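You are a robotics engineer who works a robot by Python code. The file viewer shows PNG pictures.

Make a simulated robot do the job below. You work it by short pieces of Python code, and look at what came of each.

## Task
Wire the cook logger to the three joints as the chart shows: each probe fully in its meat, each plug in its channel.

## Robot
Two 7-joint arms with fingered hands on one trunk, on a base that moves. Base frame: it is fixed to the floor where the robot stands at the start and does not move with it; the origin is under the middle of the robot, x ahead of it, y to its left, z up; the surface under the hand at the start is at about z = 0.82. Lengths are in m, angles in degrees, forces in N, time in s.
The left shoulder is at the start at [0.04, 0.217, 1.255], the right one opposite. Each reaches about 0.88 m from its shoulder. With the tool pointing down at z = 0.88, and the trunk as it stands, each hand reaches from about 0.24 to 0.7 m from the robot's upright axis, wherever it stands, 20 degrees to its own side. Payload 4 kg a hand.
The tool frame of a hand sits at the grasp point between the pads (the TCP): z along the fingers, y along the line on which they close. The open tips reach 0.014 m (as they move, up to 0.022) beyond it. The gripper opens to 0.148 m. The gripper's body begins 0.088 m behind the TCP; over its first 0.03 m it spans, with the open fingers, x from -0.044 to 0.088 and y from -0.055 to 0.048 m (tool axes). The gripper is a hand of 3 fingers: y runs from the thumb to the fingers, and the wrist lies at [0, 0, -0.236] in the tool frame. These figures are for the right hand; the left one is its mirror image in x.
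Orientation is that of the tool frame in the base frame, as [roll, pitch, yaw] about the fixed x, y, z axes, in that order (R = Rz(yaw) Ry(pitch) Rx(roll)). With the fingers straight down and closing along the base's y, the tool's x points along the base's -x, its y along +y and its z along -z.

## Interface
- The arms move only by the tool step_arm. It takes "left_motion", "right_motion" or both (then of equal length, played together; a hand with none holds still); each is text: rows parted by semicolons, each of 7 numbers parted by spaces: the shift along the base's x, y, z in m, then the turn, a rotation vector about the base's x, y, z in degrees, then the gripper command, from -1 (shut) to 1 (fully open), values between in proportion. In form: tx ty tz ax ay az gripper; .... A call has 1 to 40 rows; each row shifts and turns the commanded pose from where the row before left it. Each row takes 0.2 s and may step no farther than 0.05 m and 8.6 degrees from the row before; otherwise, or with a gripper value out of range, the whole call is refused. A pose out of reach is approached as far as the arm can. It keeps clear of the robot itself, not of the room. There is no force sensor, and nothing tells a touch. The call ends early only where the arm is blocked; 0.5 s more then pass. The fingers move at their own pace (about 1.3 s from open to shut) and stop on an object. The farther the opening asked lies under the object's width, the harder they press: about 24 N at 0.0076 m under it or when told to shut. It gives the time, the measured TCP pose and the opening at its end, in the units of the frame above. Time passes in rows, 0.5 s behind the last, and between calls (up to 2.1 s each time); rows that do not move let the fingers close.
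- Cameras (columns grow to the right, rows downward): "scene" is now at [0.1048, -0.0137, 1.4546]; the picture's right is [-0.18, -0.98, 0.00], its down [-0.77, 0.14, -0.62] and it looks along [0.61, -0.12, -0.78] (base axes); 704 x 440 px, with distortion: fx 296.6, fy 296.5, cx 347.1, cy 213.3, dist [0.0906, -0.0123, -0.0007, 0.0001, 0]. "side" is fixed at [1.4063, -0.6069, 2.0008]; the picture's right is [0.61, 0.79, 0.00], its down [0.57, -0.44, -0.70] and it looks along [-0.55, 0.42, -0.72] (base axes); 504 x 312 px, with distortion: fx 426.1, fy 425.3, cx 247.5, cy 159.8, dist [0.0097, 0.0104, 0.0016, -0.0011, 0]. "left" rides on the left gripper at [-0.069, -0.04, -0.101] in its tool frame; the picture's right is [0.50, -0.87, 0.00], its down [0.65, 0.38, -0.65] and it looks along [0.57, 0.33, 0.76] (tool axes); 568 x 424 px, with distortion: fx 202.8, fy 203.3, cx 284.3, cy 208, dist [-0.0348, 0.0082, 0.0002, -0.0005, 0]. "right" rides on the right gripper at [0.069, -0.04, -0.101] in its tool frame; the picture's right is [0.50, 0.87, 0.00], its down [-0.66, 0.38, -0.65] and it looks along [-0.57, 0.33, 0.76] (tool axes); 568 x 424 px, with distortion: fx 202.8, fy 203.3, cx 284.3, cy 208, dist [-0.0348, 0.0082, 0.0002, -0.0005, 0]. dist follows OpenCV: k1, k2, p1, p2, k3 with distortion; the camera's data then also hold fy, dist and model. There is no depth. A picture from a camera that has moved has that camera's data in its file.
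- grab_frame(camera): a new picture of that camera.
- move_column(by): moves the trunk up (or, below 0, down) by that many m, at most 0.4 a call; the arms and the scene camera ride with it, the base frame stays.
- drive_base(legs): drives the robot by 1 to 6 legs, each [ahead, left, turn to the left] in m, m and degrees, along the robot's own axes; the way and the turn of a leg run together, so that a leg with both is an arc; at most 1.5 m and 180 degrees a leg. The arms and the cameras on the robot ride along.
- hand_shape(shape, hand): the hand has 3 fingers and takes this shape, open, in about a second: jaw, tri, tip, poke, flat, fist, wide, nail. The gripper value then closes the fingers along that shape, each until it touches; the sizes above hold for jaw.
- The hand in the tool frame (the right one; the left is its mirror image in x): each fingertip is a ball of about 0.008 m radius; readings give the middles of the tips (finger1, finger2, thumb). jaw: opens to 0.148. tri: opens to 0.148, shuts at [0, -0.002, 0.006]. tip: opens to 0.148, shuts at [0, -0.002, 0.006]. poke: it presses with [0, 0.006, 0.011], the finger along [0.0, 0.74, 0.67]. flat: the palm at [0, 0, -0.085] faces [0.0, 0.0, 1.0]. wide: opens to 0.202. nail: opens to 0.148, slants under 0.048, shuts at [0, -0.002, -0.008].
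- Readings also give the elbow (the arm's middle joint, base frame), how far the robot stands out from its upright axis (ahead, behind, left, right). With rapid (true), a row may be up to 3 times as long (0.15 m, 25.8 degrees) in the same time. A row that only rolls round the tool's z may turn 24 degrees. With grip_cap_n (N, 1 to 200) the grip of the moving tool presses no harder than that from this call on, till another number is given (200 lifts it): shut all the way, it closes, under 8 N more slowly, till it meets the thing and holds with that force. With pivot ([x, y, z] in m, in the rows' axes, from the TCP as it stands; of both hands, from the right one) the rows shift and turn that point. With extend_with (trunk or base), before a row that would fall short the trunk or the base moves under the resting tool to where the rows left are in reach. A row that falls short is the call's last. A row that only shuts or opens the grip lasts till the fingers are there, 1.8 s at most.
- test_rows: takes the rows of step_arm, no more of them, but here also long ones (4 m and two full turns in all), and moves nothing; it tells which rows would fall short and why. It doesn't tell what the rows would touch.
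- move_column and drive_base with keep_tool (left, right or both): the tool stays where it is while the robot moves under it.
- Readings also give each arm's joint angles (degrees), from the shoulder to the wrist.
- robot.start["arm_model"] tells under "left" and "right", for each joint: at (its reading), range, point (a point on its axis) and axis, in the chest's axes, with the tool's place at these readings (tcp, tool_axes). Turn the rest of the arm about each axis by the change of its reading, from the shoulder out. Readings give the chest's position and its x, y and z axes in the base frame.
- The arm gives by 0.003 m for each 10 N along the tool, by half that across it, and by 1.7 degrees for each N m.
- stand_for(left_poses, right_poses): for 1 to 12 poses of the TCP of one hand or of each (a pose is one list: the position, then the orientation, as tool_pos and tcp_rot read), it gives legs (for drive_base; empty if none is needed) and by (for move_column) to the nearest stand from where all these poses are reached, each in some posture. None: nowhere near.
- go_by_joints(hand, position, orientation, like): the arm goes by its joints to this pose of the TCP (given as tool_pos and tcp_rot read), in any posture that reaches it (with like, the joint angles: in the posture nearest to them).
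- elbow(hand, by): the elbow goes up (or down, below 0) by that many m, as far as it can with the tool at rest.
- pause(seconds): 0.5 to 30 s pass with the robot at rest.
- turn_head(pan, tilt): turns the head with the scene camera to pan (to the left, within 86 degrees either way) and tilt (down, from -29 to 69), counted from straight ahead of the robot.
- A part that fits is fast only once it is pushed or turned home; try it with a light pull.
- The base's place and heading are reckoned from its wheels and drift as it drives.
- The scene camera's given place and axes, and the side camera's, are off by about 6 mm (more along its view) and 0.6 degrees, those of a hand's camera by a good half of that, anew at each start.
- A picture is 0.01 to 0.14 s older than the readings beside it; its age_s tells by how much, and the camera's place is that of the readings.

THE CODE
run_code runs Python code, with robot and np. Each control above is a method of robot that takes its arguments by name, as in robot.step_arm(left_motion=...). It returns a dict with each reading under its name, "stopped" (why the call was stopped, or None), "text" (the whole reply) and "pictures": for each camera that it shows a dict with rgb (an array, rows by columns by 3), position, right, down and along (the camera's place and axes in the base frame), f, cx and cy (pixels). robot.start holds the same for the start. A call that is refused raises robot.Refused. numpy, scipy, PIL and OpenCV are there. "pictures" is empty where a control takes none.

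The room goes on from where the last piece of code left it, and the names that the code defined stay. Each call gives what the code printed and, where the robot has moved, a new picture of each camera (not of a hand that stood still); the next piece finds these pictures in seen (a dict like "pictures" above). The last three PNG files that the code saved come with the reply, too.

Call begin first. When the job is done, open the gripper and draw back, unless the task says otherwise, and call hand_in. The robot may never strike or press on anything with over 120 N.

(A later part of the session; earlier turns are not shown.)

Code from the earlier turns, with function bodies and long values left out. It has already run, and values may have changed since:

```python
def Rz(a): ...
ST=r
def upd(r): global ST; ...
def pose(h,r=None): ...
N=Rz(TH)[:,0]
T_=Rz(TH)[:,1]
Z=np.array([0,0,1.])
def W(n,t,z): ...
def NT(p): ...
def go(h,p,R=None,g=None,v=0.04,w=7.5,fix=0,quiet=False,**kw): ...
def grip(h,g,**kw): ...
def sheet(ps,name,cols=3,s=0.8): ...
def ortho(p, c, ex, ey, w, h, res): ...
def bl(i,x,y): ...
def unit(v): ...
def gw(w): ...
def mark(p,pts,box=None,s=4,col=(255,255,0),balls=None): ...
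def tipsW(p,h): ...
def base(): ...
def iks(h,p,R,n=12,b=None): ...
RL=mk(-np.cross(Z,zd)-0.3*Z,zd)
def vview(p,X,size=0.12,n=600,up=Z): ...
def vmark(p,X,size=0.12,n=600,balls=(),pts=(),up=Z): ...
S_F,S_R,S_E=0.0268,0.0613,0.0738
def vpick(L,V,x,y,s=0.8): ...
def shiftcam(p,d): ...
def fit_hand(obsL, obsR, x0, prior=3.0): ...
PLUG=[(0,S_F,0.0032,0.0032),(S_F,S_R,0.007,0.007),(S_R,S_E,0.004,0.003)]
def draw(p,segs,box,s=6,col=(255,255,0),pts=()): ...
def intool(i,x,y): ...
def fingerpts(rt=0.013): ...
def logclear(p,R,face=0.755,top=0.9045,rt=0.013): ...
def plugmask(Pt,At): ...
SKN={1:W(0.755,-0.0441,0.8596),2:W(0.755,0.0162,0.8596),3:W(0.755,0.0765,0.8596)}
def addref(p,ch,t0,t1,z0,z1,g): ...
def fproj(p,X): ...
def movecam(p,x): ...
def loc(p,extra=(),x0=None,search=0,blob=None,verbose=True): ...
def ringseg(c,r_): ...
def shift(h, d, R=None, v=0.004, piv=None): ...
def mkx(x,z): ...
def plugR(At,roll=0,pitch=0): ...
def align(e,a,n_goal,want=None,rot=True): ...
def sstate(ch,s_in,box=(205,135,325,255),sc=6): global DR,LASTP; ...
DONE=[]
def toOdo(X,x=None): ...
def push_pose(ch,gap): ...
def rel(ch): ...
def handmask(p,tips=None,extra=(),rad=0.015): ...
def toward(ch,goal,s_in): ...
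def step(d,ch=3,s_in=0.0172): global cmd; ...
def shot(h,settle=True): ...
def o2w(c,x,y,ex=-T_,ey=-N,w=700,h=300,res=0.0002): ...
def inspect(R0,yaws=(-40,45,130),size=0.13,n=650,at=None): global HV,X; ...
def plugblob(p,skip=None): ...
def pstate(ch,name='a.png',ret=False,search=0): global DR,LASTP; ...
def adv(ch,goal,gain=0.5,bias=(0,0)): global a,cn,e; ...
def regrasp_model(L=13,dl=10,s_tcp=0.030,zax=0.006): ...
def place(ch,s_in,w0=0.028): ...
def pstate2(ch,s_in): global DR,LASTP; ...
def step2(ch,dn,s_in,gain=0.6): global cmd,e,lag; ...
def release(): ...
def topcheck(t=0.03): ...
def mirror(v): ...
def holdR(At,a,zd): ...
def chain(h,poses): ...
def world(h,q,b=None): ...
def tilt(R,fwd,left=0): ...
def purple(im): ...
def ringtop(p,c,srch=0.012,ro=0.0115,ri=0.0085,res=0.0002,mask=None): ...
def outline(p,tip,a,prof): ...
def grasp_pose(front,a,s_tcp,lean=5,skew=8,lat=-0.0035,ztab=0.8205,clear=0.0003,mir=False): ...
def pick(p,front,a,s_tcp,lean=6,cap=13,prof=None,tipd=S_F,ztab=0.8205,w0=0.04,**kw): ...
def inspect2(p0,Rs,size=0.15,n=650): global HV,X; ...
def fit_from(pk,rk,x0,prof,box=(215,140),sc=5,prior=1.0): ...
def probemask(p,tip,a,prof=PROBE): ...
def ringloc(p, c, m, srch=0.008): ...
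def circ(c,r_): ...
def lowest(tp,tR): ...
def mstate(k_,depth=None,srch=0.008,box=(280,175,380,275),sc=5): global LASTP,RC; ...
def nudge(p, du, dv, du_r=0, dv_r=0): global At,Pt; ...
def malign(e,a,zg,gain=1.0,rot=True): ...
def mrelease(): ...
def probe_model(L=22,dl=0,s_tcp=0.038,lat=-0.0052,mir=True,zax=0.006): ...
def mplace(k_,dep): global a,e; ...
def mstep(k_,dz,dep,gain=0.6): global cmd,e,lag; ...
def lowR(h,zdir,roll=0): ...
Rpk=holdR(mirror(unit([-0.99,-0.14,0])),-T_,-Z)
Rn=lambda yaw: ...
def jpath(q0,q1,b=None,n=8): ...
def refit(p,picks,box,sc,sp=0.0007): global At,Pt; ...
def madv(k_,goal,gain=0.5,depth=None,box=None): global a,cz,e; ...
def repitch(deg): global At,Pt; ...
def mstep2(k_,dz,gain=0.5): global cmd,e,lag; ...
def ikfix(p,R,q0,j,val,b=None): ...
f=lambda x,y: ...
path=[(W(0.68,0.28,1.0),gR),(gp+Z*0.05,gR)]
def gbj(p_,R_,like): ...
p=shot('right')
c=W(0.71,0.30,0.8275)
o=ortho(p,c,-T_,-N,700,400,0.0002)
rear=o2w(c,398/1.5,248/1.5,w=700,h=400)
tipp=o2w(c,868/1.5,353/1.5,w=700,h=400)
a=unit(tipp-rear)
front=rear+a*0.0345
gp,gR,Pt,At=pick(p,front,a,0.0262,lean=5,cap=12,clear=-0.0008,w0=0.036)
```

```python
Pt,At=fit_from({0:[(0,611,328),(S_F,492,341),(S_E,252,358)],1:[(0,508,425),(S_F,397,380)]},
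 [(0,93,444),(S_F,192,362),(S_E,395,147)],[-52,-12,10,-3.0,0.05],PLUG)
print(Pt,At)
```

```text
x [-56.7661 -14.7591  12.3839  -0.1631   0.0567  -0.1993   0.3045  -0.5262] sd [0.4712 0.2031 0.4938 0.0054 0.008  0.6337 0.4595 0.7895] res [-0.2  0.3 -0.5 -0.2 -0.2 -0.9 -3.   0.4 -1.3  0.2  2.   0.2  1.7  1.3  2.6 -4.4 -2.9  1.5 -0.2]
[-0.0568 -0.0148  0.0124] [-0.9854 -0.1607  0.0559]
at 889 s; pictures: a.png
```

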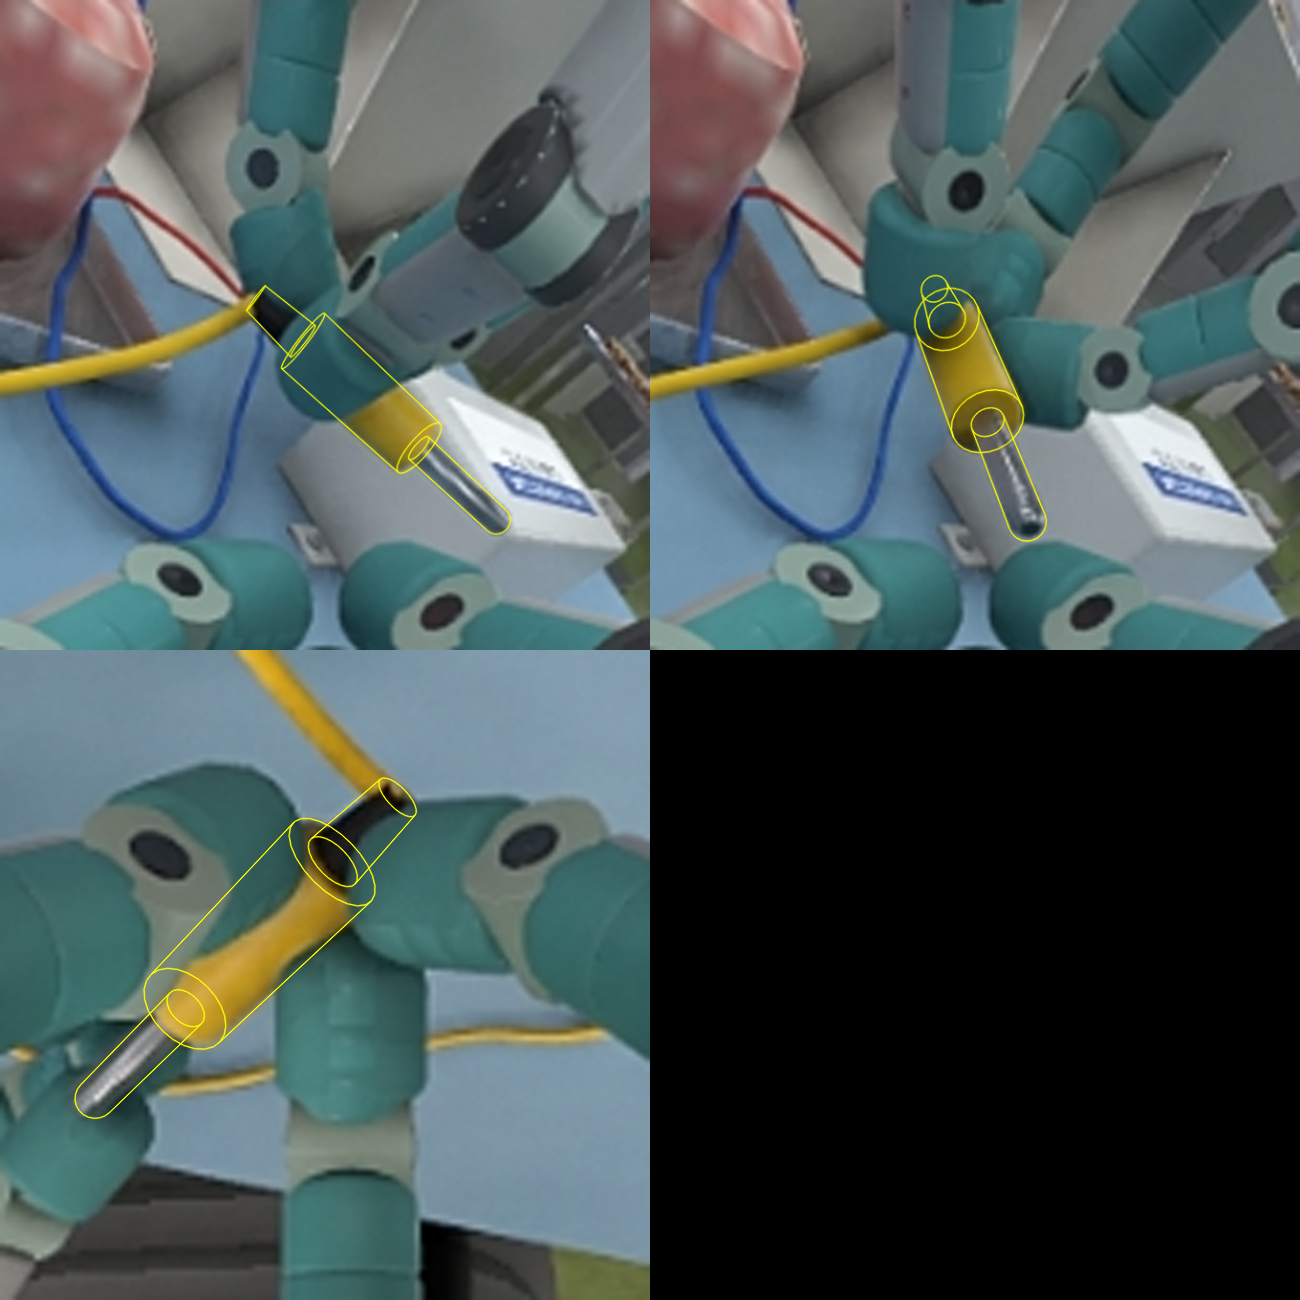

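```python
go('left',W(0.45,0.55,1.08),RL,v=0.03,quiet=True)
RI=plugR(At,12);ps=toOdo(SKN[1]+N*0.012)-RI@Pt;print(NT(ps))
path=[(W(0.73,0.23,0.95),RI),(W(0.795,0.14,0.945),RI),(ps+Z*0.065,RI),(ps+Z*0.03,RI)]
t=chain('right',path+[(ps,RI)])
if 'every row' in t:
    for p_,R_ in path:
        r=go('right',p_,R_,v=0.011,w=4)
        if r.get('stopped') or ST['right_width']<0.008:break
    print(ST['right_fingertips']);upd(robot.pause(seconds=0.5))
    e,a=pstate(1,search=6)
```

```text
[ 0.8253 -0.0483  0.8692]
[2, 4, 6, 7, 8] every row is in reach
right at NT [0.7296 0.2311 0.9494] err mm [ 0.4 -1.1  0.6] deg [-0.1  0.1  0. ] w 0.0139 q [95.6, 24.2, -92.0, 62.9, -136.4, 131.8, -83.9]
right at NT [0.7953 0.1397 0.947 ] err mm [-0.3  0.3 -2. ] deg [-0.1  0.1  0. ] w 0.0139 q [96.7, 29.3, -97.1, 50.7, -134.0, 126.6, -98.5]
right at NT [ 0.825  -0.0488  0.9319] err mm [0.3 0.5 2.3] deg [-0.2  0.  -0.1] w 0.0139 q [96.7, 47.0, -99.2, 50.0, -134.2, 120.9, -113.5]
right at NT [ 0.8264 -0.0486  0.9005] err mm [-1.1  0.3 -1.3] deg [-0.2  0.  -0.2] w 0.0139 q [92.7, 47.1, -97.5, 49.9, -133.2, 116.9, -110.8]
[[0.0061, 0.0052, 0.0044], [-0.0098, 0.0048, 0.0039], [-0.0003, -0.0161, 0.0041]]
loc [ 0.88  2.16  0.55 -0.13 -0.45  0.38] n 9284 groups [0 1 2 3 4 5 6 7] rms 0.35
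cap-socket mm (n,t,z) [13.22  0.94 31.05] axis dev deg (t,z) [-0.5 -0.4] w 0.0139 clear 39.9
at 903 s; pictures: scene, right, left, side, a.png
```

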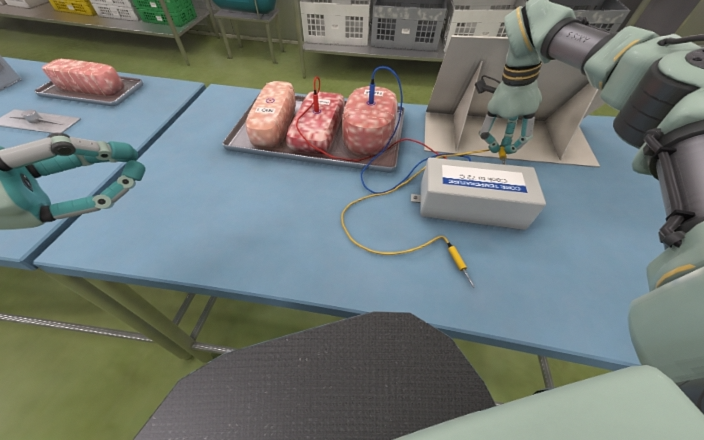

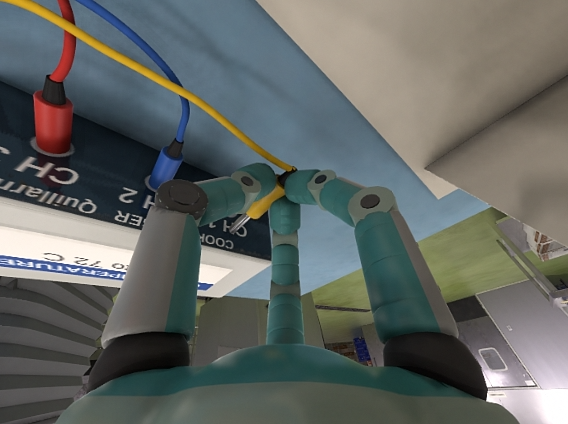

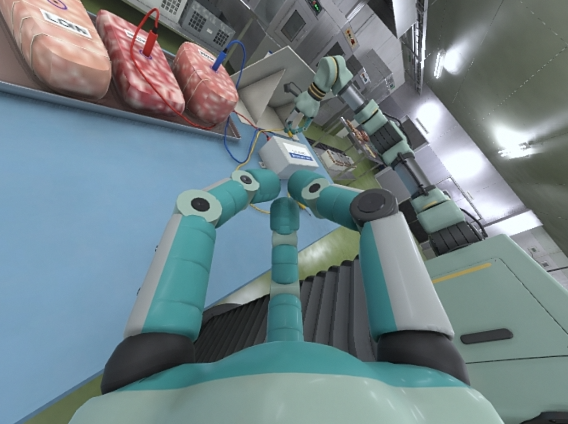

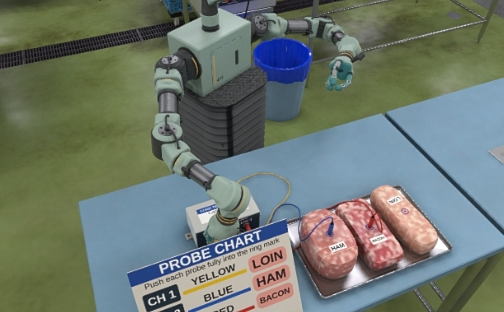

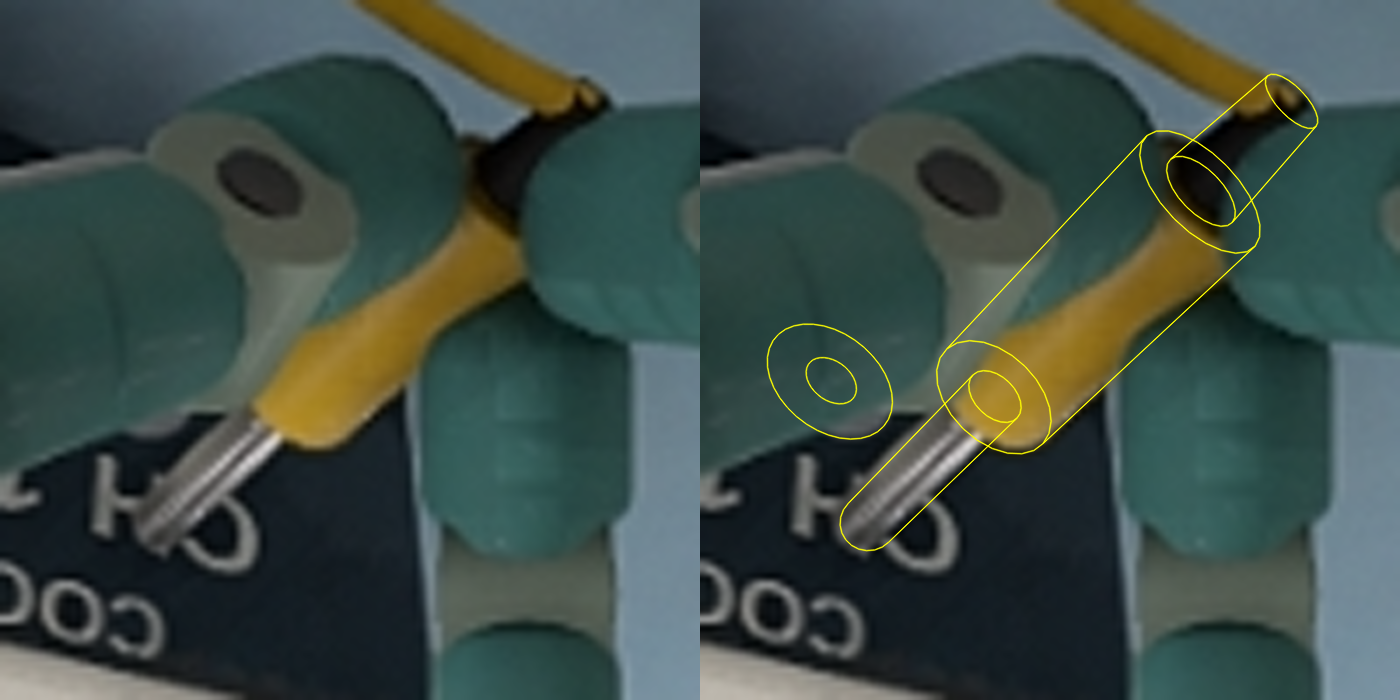

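```python
align(e,a,10);upd(robot.pause(seconds=0.5))
e,a,i1=pstate(1,None,True)
align(e,a,5.5);upd(robot.pause(seconds=0.5))
e,a,i2=pstate(1,None,True)
sheet(i1+i2,'a.png',2,0.95);print(ST['right_fingertips'])
```

```text
loc [ 0.95  2.33  0.84 -0.04 -0.43  0.36] n 9011 groups [0 1 2 3 4 5 6 7] rms 0.4
cap-socket mm (n,t,z) [9.09 0.78 0.2 ] axis dev deg (t,z) [0.  0.3] w 0.014 clear 25.9
loc [ 0.78  2.21  0.77 -0.1  -0.37  0.44] n 9003 groups [0 1 2 3 4 5 6 7] rms 0.41
cap-socket mm (n,t,z) [ 5.41  0.17 -0.32] axis dev deg (t,z) [-0.   0.3] w 0.014 clear 22.3
[[0.0061, 0.0052, 0.0044], [-0.0098, 0.0048, 0.0039], [-0.0003, -0.0161, 0.0041]]
at 906 s; pictures: scene, right, side, a.png
```

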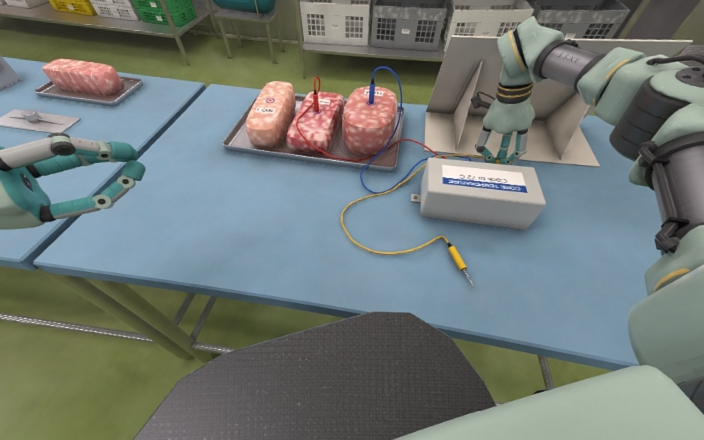

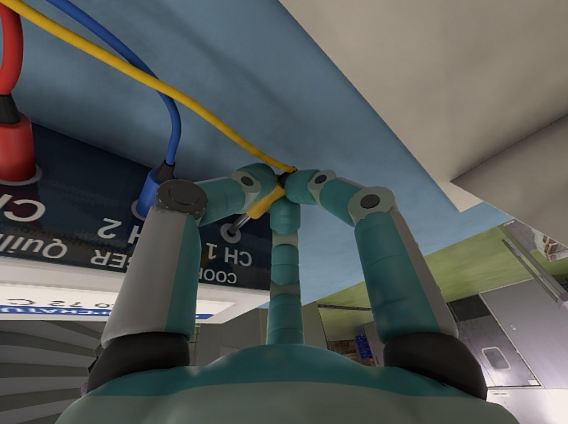

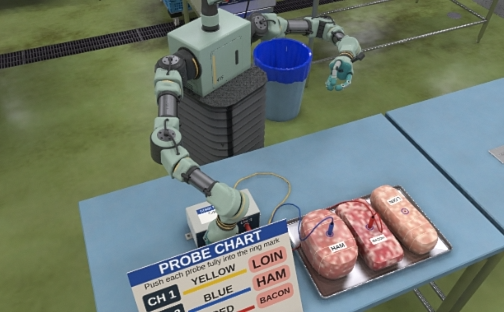

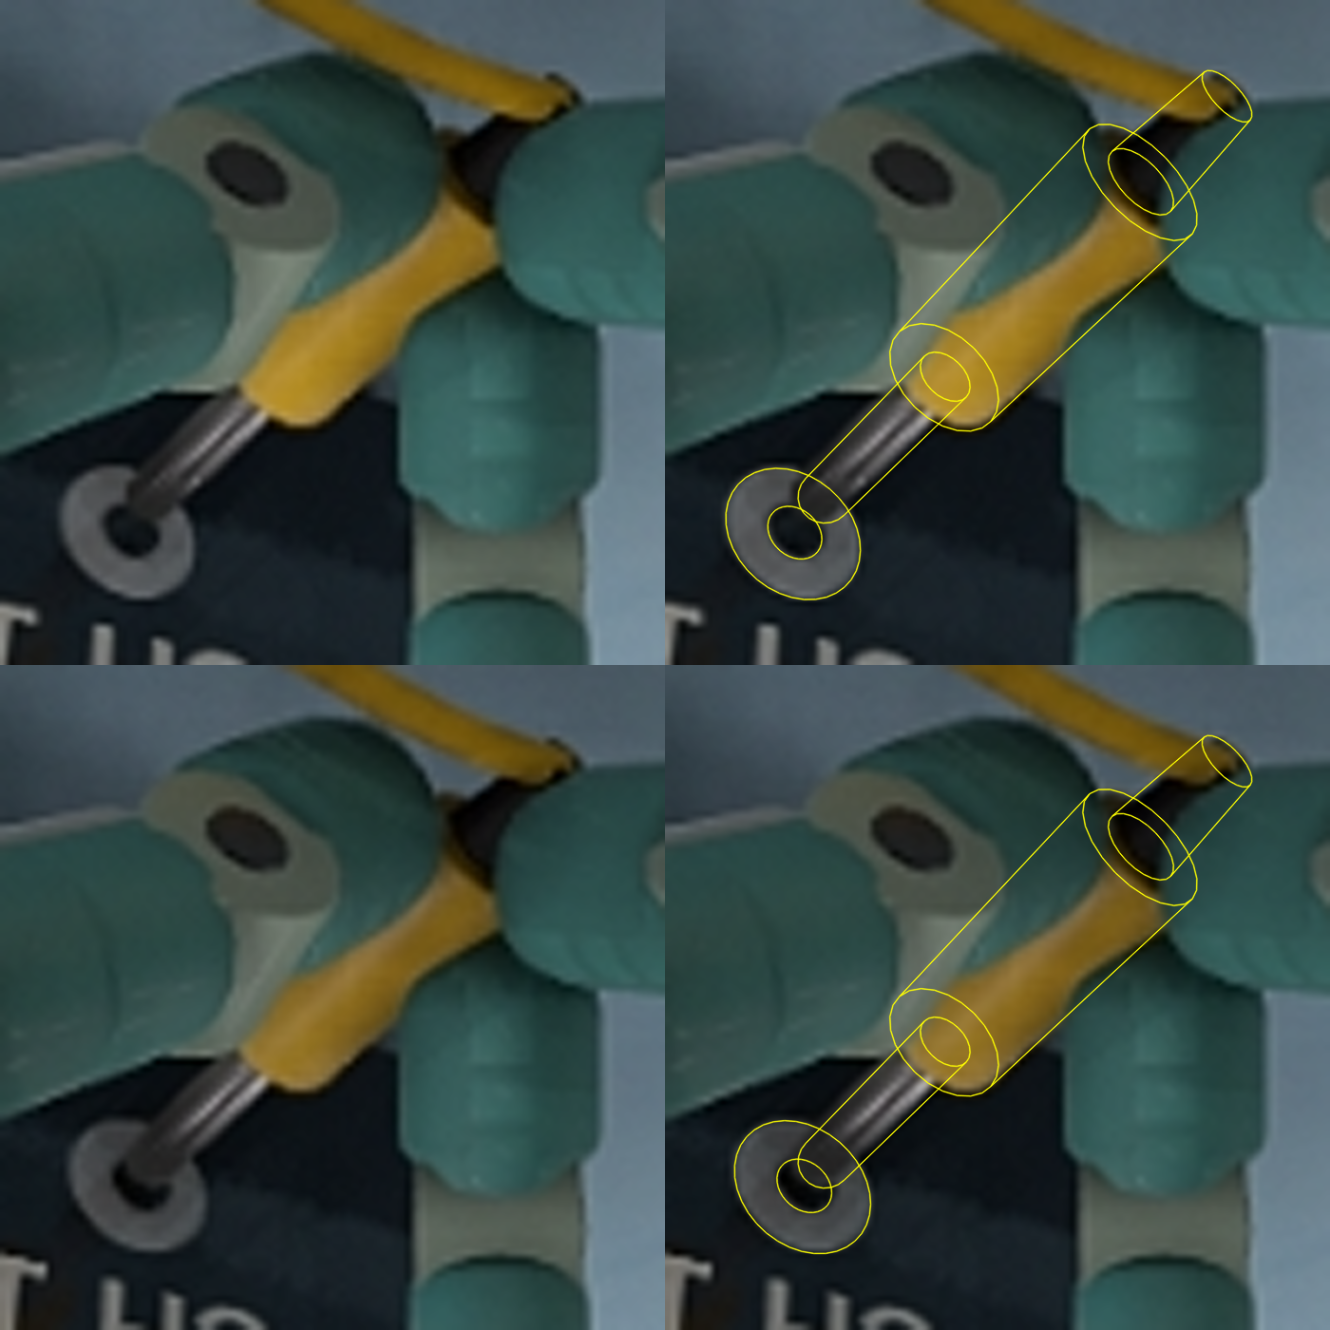

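```python
cn=e[0];ims=[]
for gl in (2.5,0,-3,-7,-11,-15):
    ims.append(adv(1,gl,0.5))
    if e[0]-cn>2.0 or ST['right_width']<0.01:break
sheet(ims,'a.png',3,0.95);print(ST['right_fingertips'])
```

```text
loc [ 1.46  1.73  0.16 -0.08 -0.46  0.43] n 9008 groups [0 1 2 3 4 5 6 7] rms 0.41
cap-socket mm (n,t,z) [ 3.43 -0.11 -0.42] axis dev deg (t,z) [-0.   0.2] w 0.014 clear 20.4
    lag 0.9
loc [ 1.76  1.31  0.51 -0.16 -0.43  0.4 ] n 8984 groups [0 1 2 3 4 5 6 7] rms 0.42
cap-socket mm (n,t,z) [ 1.4  -0.4  -0.27] axis dev deg (t,z) [0.  0.2] w 0.014 clear 18.6
    lag 1.4
loc [ 1.66  1.59  0.32 -0.14 -0.42  0.38] n 8858 groups [0 1 2 3 4 5 6 7] rms 0.43
cap-socket mm (n,t,z) [-1.92  0.06 -0.3 ] axis dev deg (t,z) [-0.1  0.3] w 0.014 clear 15.5
    lag 1.1
loc [ 0.9   2.35  0.39 -0.03 -0.38  0.35] n 8993 groups [0 1 2 3 4 5 6 7] rms 0.43
cap-socket mm (n,t,z) [-6.28 -0.02  0.05] axis dev deg (t,z) [-0.   0.2] w 0.014 clear 11.3
    lag 0.7
loc [ 1.15  2.39  0.19 -0.06 -0.41  0.43] n 9026 groups [0 1 2 3 4 5 6 7] rms 0.44
cap-socket mm (n,t,z) [-8.32  0.04  0.11] axis dev deg (t,z) [0.1 0. ] w 0.0139 clear 9.3
    lag 2.7
[[0.0066, 0.0048, 0.0045], [-0.0086, 0.006, 0.0038], [0.0001, -0.0161, 0.0054]]
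at 911 s; pictures: scene, right, side, a.png
```

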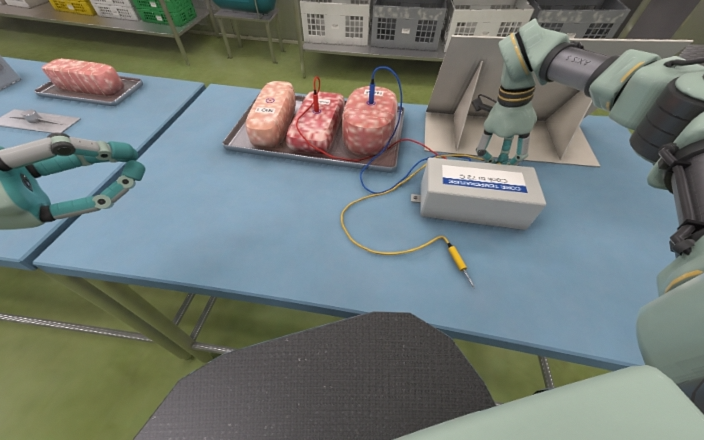

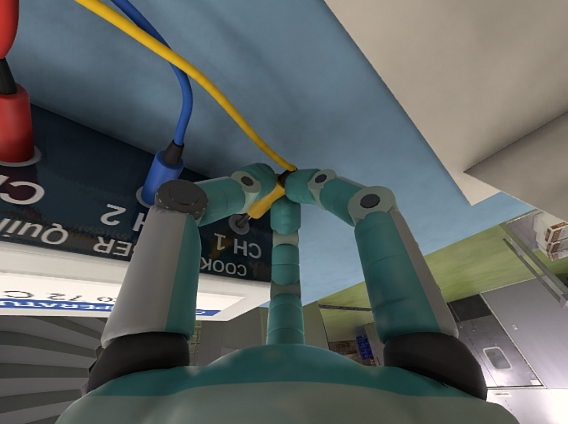

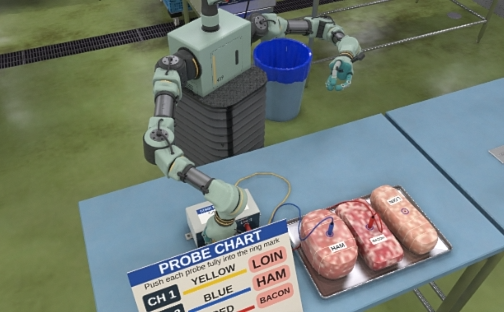

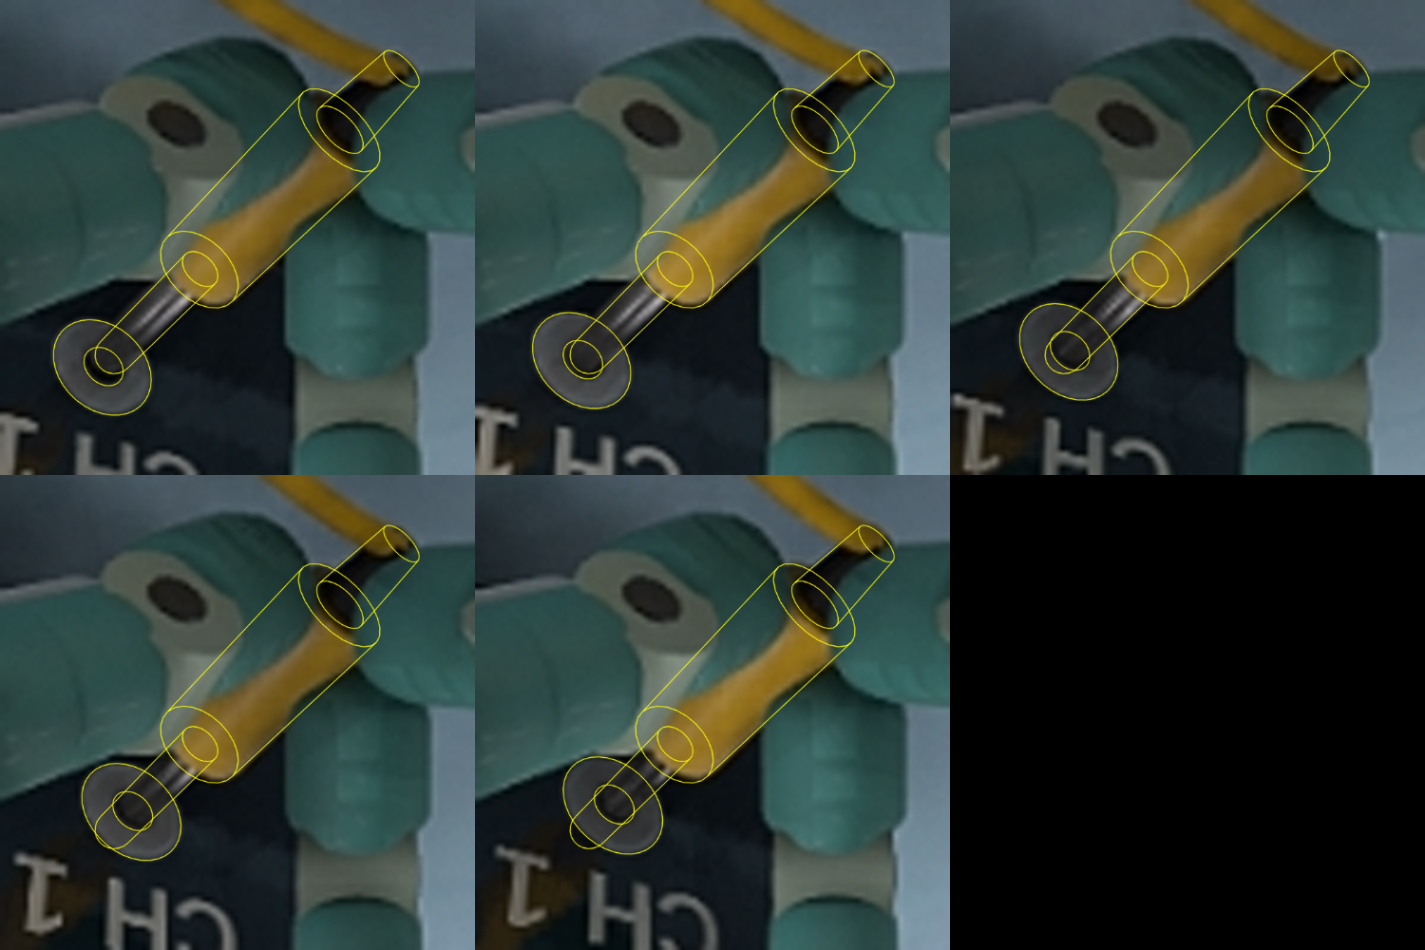

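```python
ims=[]
for k in range(4):
    ims.append(adv(1,cn-2,0.4))
    if e[0]-cn>4.5 or e[0]<-14.5 or ST['right_width']<0.01:break
sheet(ims,'a.png',2,1.2);print(ST['right_fingertips'])
```

```text
loc [ 1.51  2.29 -0.29 -0.07 -0.45  0.36] n 8994 groups [0 1 2 3 4 5 6 7] rms 0.42
cap-socket mm (n,t,z) [-10.61  -0.04   0.71] axis dev deg (t,z) [ 0.3 -0.1] w 0.0139 clear 7.3
    lag 2.4
loc [ 1.23  2.18  0.23 -0.08 -0.48  0.37] n 8893 groups [0 1 2 3 4 5 6 7] rms 0.45
cap-socket mm (n,t,z) [-13.51   0.26   0.71] axis dev deg (t,z) [ 0.3 -0. ] w 0.0135 clear 4.5
    lag 1.5
loc [ 1.21  2.73  0.43 -0.06 -0.46  0.36] n 8887 groups [0 1 2 3 4 5 6 7] rms 0.43
cap-socket mm (n,t,z) [-14.23   0.26   0.58] axis dev deg (t,z) [ 0.3 -0. ] w 0.0135 clear 3.8
    lag 2.8
loc [ 1.21  2.01  0.36 -0.15 -0.31  0.35] n 8799 groups [0 1 2 3 4 5 6 7] rms 0.42
cap-socket mm (n,t,z) [-15.04   0.41   0.66] axis dev deg (t,z) [ 0.2 -0.1] w 0.0135 clear 3.0
    lag 4.0
[[0.0066, 0.0048, 0.0045], [-0.0086, 0.006, 0.0038], [0.0001, -0.0161, 0.0054]]
at 914 s; pictures: scene, right, side, a.png
```

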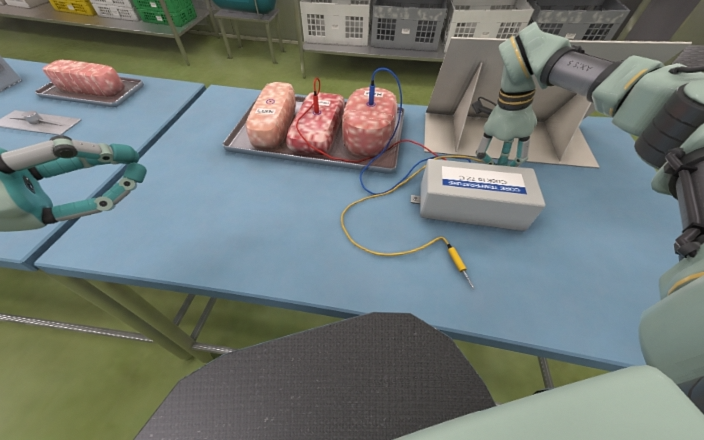

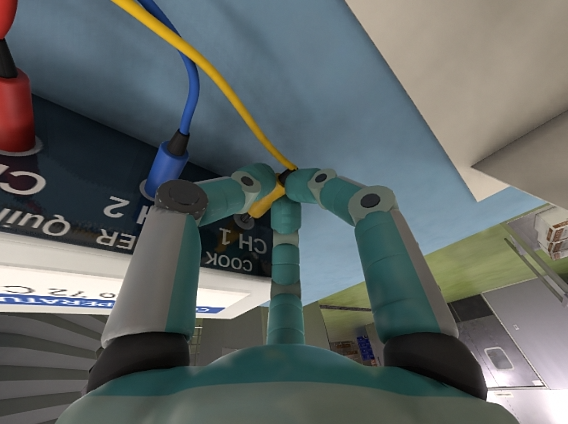

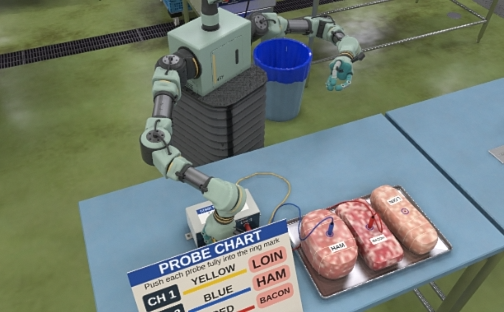

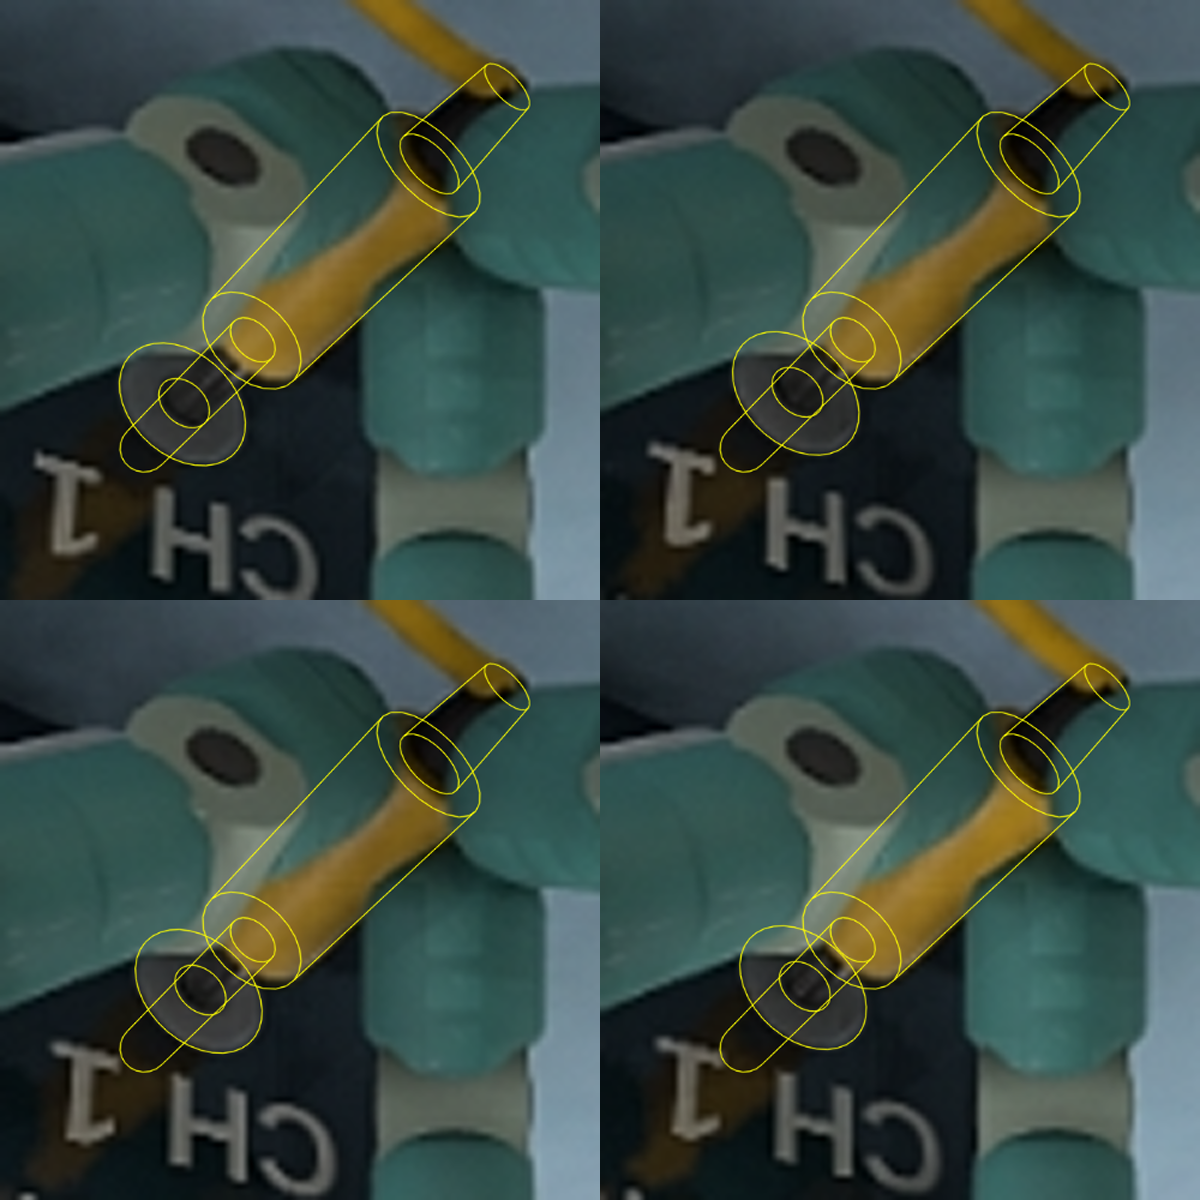

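```python
shift('right',[0.004,0,0],v=0.002)
grip('right',gw(0.020));shift('right',[0.002,0,0.0005],v=0.002)
release()
s_in=0.0135
Pt,At=regrasp_model(15,10,0.031);RI=plugR(At,10)
e,a,im=place(1,s_in)
sheet([im],'a.png',1,1.6)
```

```text
right jaw w 0.0203 [[0.0089, 0.0064, 0.0036], [-0.012, 0.007, 0.0037], [0.0004, -0.019, 0.0045]]
right jaw w 0.0223 [[0.0157, 0.0108, 0.0047], [-0.0162, 0.0088, 0.0067], [0.0007, -0.0199, 0.0062]]
right at NT [ 0.8086 -0.0437  0.8872] err mm [-0.6 -1.6 -0.6] deg [ 0.3  0.1 -0.4] w 0.029 q [89.8, 37.2, -101.4, 26.6, -130.9, 126.8, -130.4]
right at NT [ 0.8012 -0.0486  0.8729] err mm [1.1 1.  0.4] deg [-0.2 -0.   0.1] w 0.029 q [88.6, 40.4, -99.8, 32.6, -130.2, 125.2, -125.8]
hand-cap mm [-11.68   1.67   7.63] dev [-0.2 -0.3] w 0.029 clear 14.9 [[0.0193, 0.0116, 0.0053], [-0.019, 0.011, 0.0058], [0.0006, -0.0218, 0.0059]]
hand-cap mm [-12.94   0.17  -0.92] dev [-0.3 -0.2] w 0.029 clear 12.7 [[0.0193, 0.0116, 0.0053], [-0.019, 0.011, 0.0058], [0.0006, -0.0218, 0.0059]]
at 923 s; pictures: scene, right, side, a.png
```

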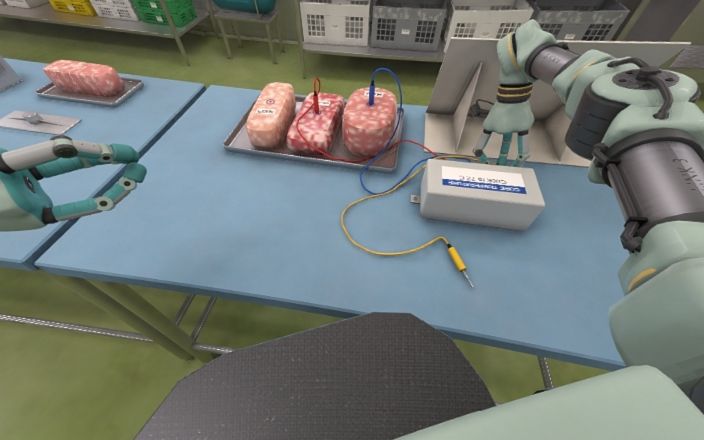

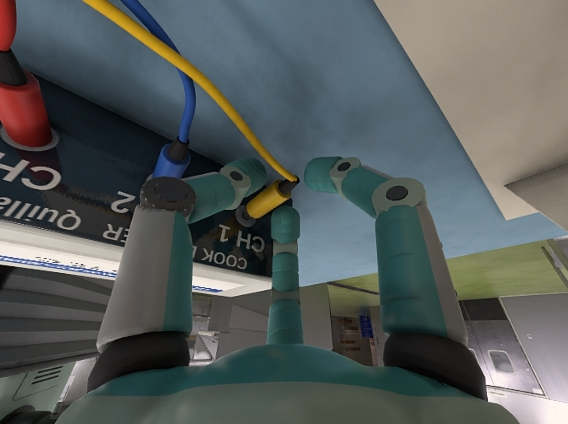

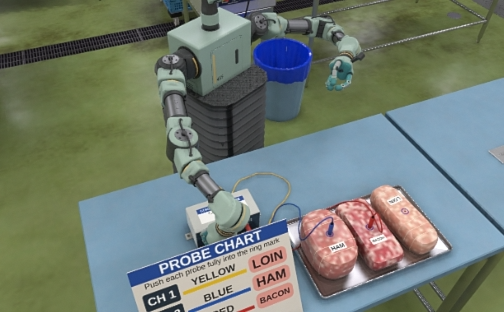

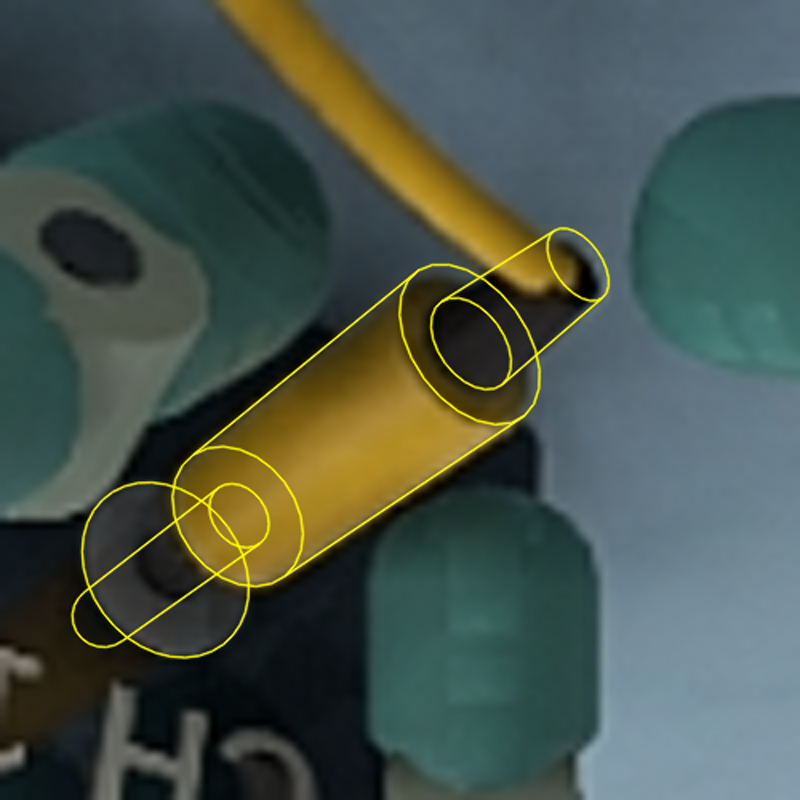

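```python
shift('right',[-0.0012,0,0.0006],v=0.002)
e,a,im=pstate2(1,s_in);cmd=e.copy();lag=np.zeros(3)
grip('right',-1,grip_cap_n=21);upd(robot.pause(seconds=0.5))
e,a,im=pstate2(1,s_in);lag=e-cmd;print(lag);ims=[im]
for k in range(8):
    im=step2(1,-2,s_in,gain=0.4);ims.append(draw(LASTP,outline(LASTP,LASTP['tp']+LASTP['tR']@Pt,LASTP['tR']@At,PLUG)+[ringseg(SKN[1],0.0092)],(225,145,325,245),5))
    if lag[0]>5.5 or ST['right_width']<0.01:break
sheet(ims[:1]+ims[-5:],'a.png',3,0.95)
```

```text
hand-cap mm [-14.05  -0.22  -0.54] dev [-0.2 -0.2] w 0.029 clear 11.6 [[0.0193, 0.0116, 0.0053], [-0.019, 0.011, 0.0058], [0.0006, -0.0218, 0.0059]]
right jaw w 0.0158 [[0.0063, 0.0071, 0.0028], [-0.0076, 0.0059, 0.0034], [0.0001, -0.0154, 0.0063]]
hand-cap mm [-14.45   0.47  -0.53] dev [-0.2 -0.2] w 0.0158 clear 11.2 [[0.0063, 0.0071, 0.0028], [-0.0076, 0.0059, 0.0034], [0.0001, -0.0154, 0.0063]]
[-0.3931  0.6839  0.0109]
hand-cap mm [-14.9    1.04  -0.4 ] dev [-0.3 -0.3] w 0.0157 clear 10.7 [[0.0063, 0.0071, 0.0028], [-0.0076, 0.0059, 0.0034], [0.0001, -0.0154, 0.0063]]
     lag [1.2 1.  0.1]
hand-cap mm [-16.09   1.15  -0.81] dev [-0.3 -0.4] w 0.0157 clear 9.4 [[0.0063, 0.0071, 0.0028], [-0.0054, 0.0081, 0.0012], [0.0001, -0.0154, 0.0063]]
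     lag [ 2.   0.7 -0.3]
hand-cap mm [-17.31   0.87  -0.51] dev [-0.4 -0.5] w 0.0157 clear 8.2 [[0.0063, 0.0071, 0.0028], [-0.0054, 0.0081, 0.0012], [0.0001, -0.0154, 0.0063]]
     lag [2.7 0.1 0.1]
hand-cap mm [-18.11   1.26  -0.87] dev [-0.3 -0.6] w 0.0156 clear 7.3 [[0.0075, 0.0087, 0.0022], [-0.0054, 0.0081, 0.0012], [0.0001, -0.0154, 0.0063]]
     lag [ 3.9  0.5 -0.3]
hand-cap mm [-21.65   1.1   -0.89] dev [-0.3 -0.5] w 0.0156 clear 3.9 [[0.0054, 0.0073, 0.0017], [-0.0054, 0.0081, 0.0012], [0.0001, -0.0154, 0.0063]]
     lag [ 2.4  0.1 -0.2]
hand-cap mm [-23.48   1.03  -0.89] dev [-0.3 -0.5] w 0.0157 clear 2.1 [[0.0054, 0.0073, 0.0017], [-0.0054, 0.0081, 0.0012], [0.0001, -0.0154, 0.0063]]
     lag [ 2.6  0.  -0.1]
hand-cap mm [-26.07   0.88  -0.99] dev [-0.5 -0.6] w 0.0158 clear -0.4 [[0.0058, 0.0069, 0.0022], [-0.0054, 0.0081, 0.0012], [0.0001, -0.0154, 0.0063]]
     lag [ 2.  -0.1 -0.2]
hand-cap mm [-27.55   0.78  -0.75] dev [-0.4 -0.6] w 0.0154 clear -1.8 [[0.0065, 0.0072, 0.0019], [-0.0065, 0.0083, 0.0027], [0.0003, -0.0149, 0.0049]]
     lag [ 2.5 -0.2  0.1]
at 934 s; pictures: scene, right, side, a.png
```

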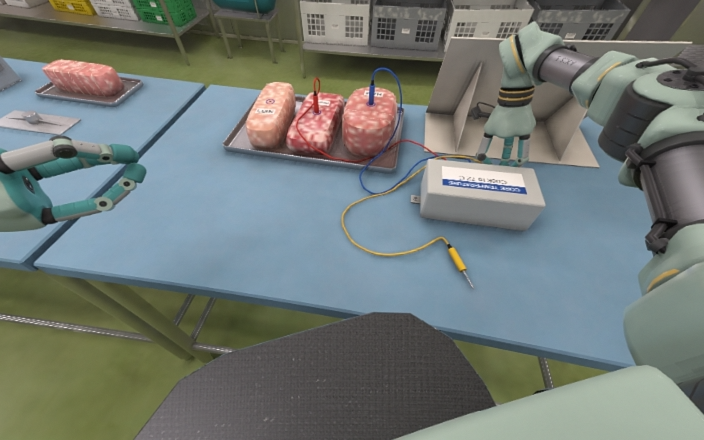

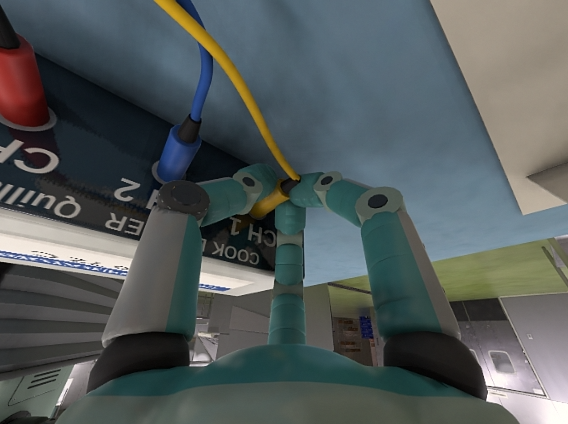

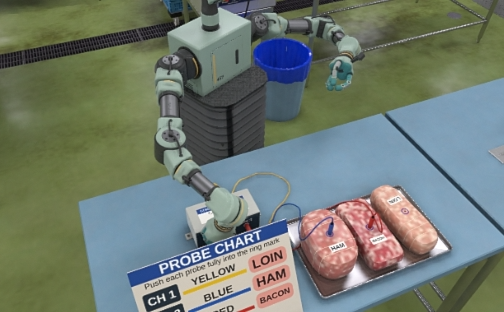

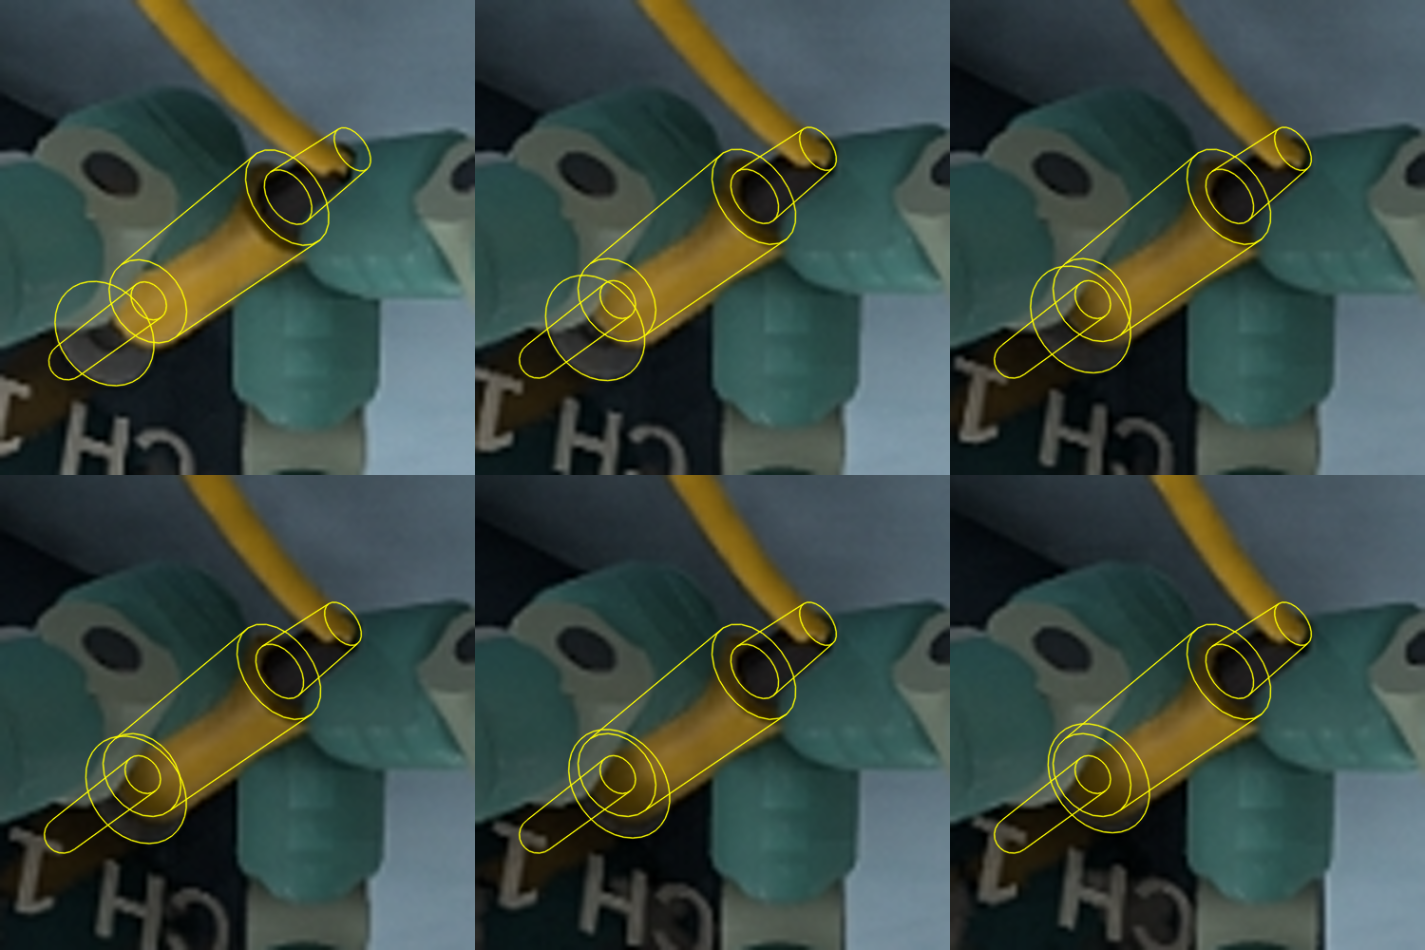

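```python
for k in range(4):
    im=step2(1,-1.5,S_F,gain=0.3)
    if lag[0]>5.3:break
step2(1,lag[0],S_F,gain=0)
grip('right',gw(0.020));shift('right',[0.002,0,0.0005],v=0.002)
release()
if 1 not in DONE: DONE.append(1)
z=pose('right')[1][:,2];shift('right',NT(-0.035*z),v=0.008)
o=topcheck(0.0);sheet([o],'a.png',1,1.3)
```

```text
hand-cap mm [-27.66   0.71  -0.75] dev [-0.4 -0.7] w 0.0149 clear -2.0 [[0.0065, 0.0072, 0.0019], [-0.0065, 0.0083, 0.0027], [0.0004, -0.0148, 0.0064]]
     lag [ 3.9 -0.2  0.1]
hand-cap mm [-27.94   0.58  -0.79] dev [-0.4 -0.8] w 0.0153 clear -2.4 [[0.0065, 0.0072, 0.0019], [-0.0065, 0.0083, 0.0027], [0.0004, -0.0148, 0.0064]]
     lag [ 5.1 -0.3  0. ]
hand-cap mm [-28.44   0.57  -0.86] dev [-0.5 -0.9] w 0.0154 clear -2.9 [[0.0066, 0.0082, 0.0015], [-0.0048, 0.008, 0.0018], [0.0004, -0.0148, 0.0064]]
     lag [ 6.1 -0.2 -0. ]
hand-cap mm [-27.96   1.04  -0.75] dev [-0.2 -0.6] w 0.0154 clear -2.3 [[0.0066, 0.0082, 0.0015], [-0.0059, 0.008, 0.0016], [-0.0005, -0.0151, 0.0047]]
     lag [0.5 0.3 0.1]
right jaw w 0.0189 [[0.0086, 0.0093, 0.0032], [-0.0067, 0.0098, 0.0027], [0.0006, -0.0169, 0.0064]]
right jaw w 0.0241 [[0.0164, 0.01, 0.0054], [-0.0164, 0.0101, 0.0066], [0.0006, -0.02, 0.0063]]
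right at NT [ 0.7619 -0.0001  0.9452] err mm [ 3.1  0.1 -0.2] deg [0.2 0.1 0.2] w 0.0595 q [98.8, 59.4, -94.9, 79.9, -124.1, 114.2, -147.2]
cam [0.7539 0.0795 1.045 ]
at 949 s; pictures: scene, right, side, a.png
```

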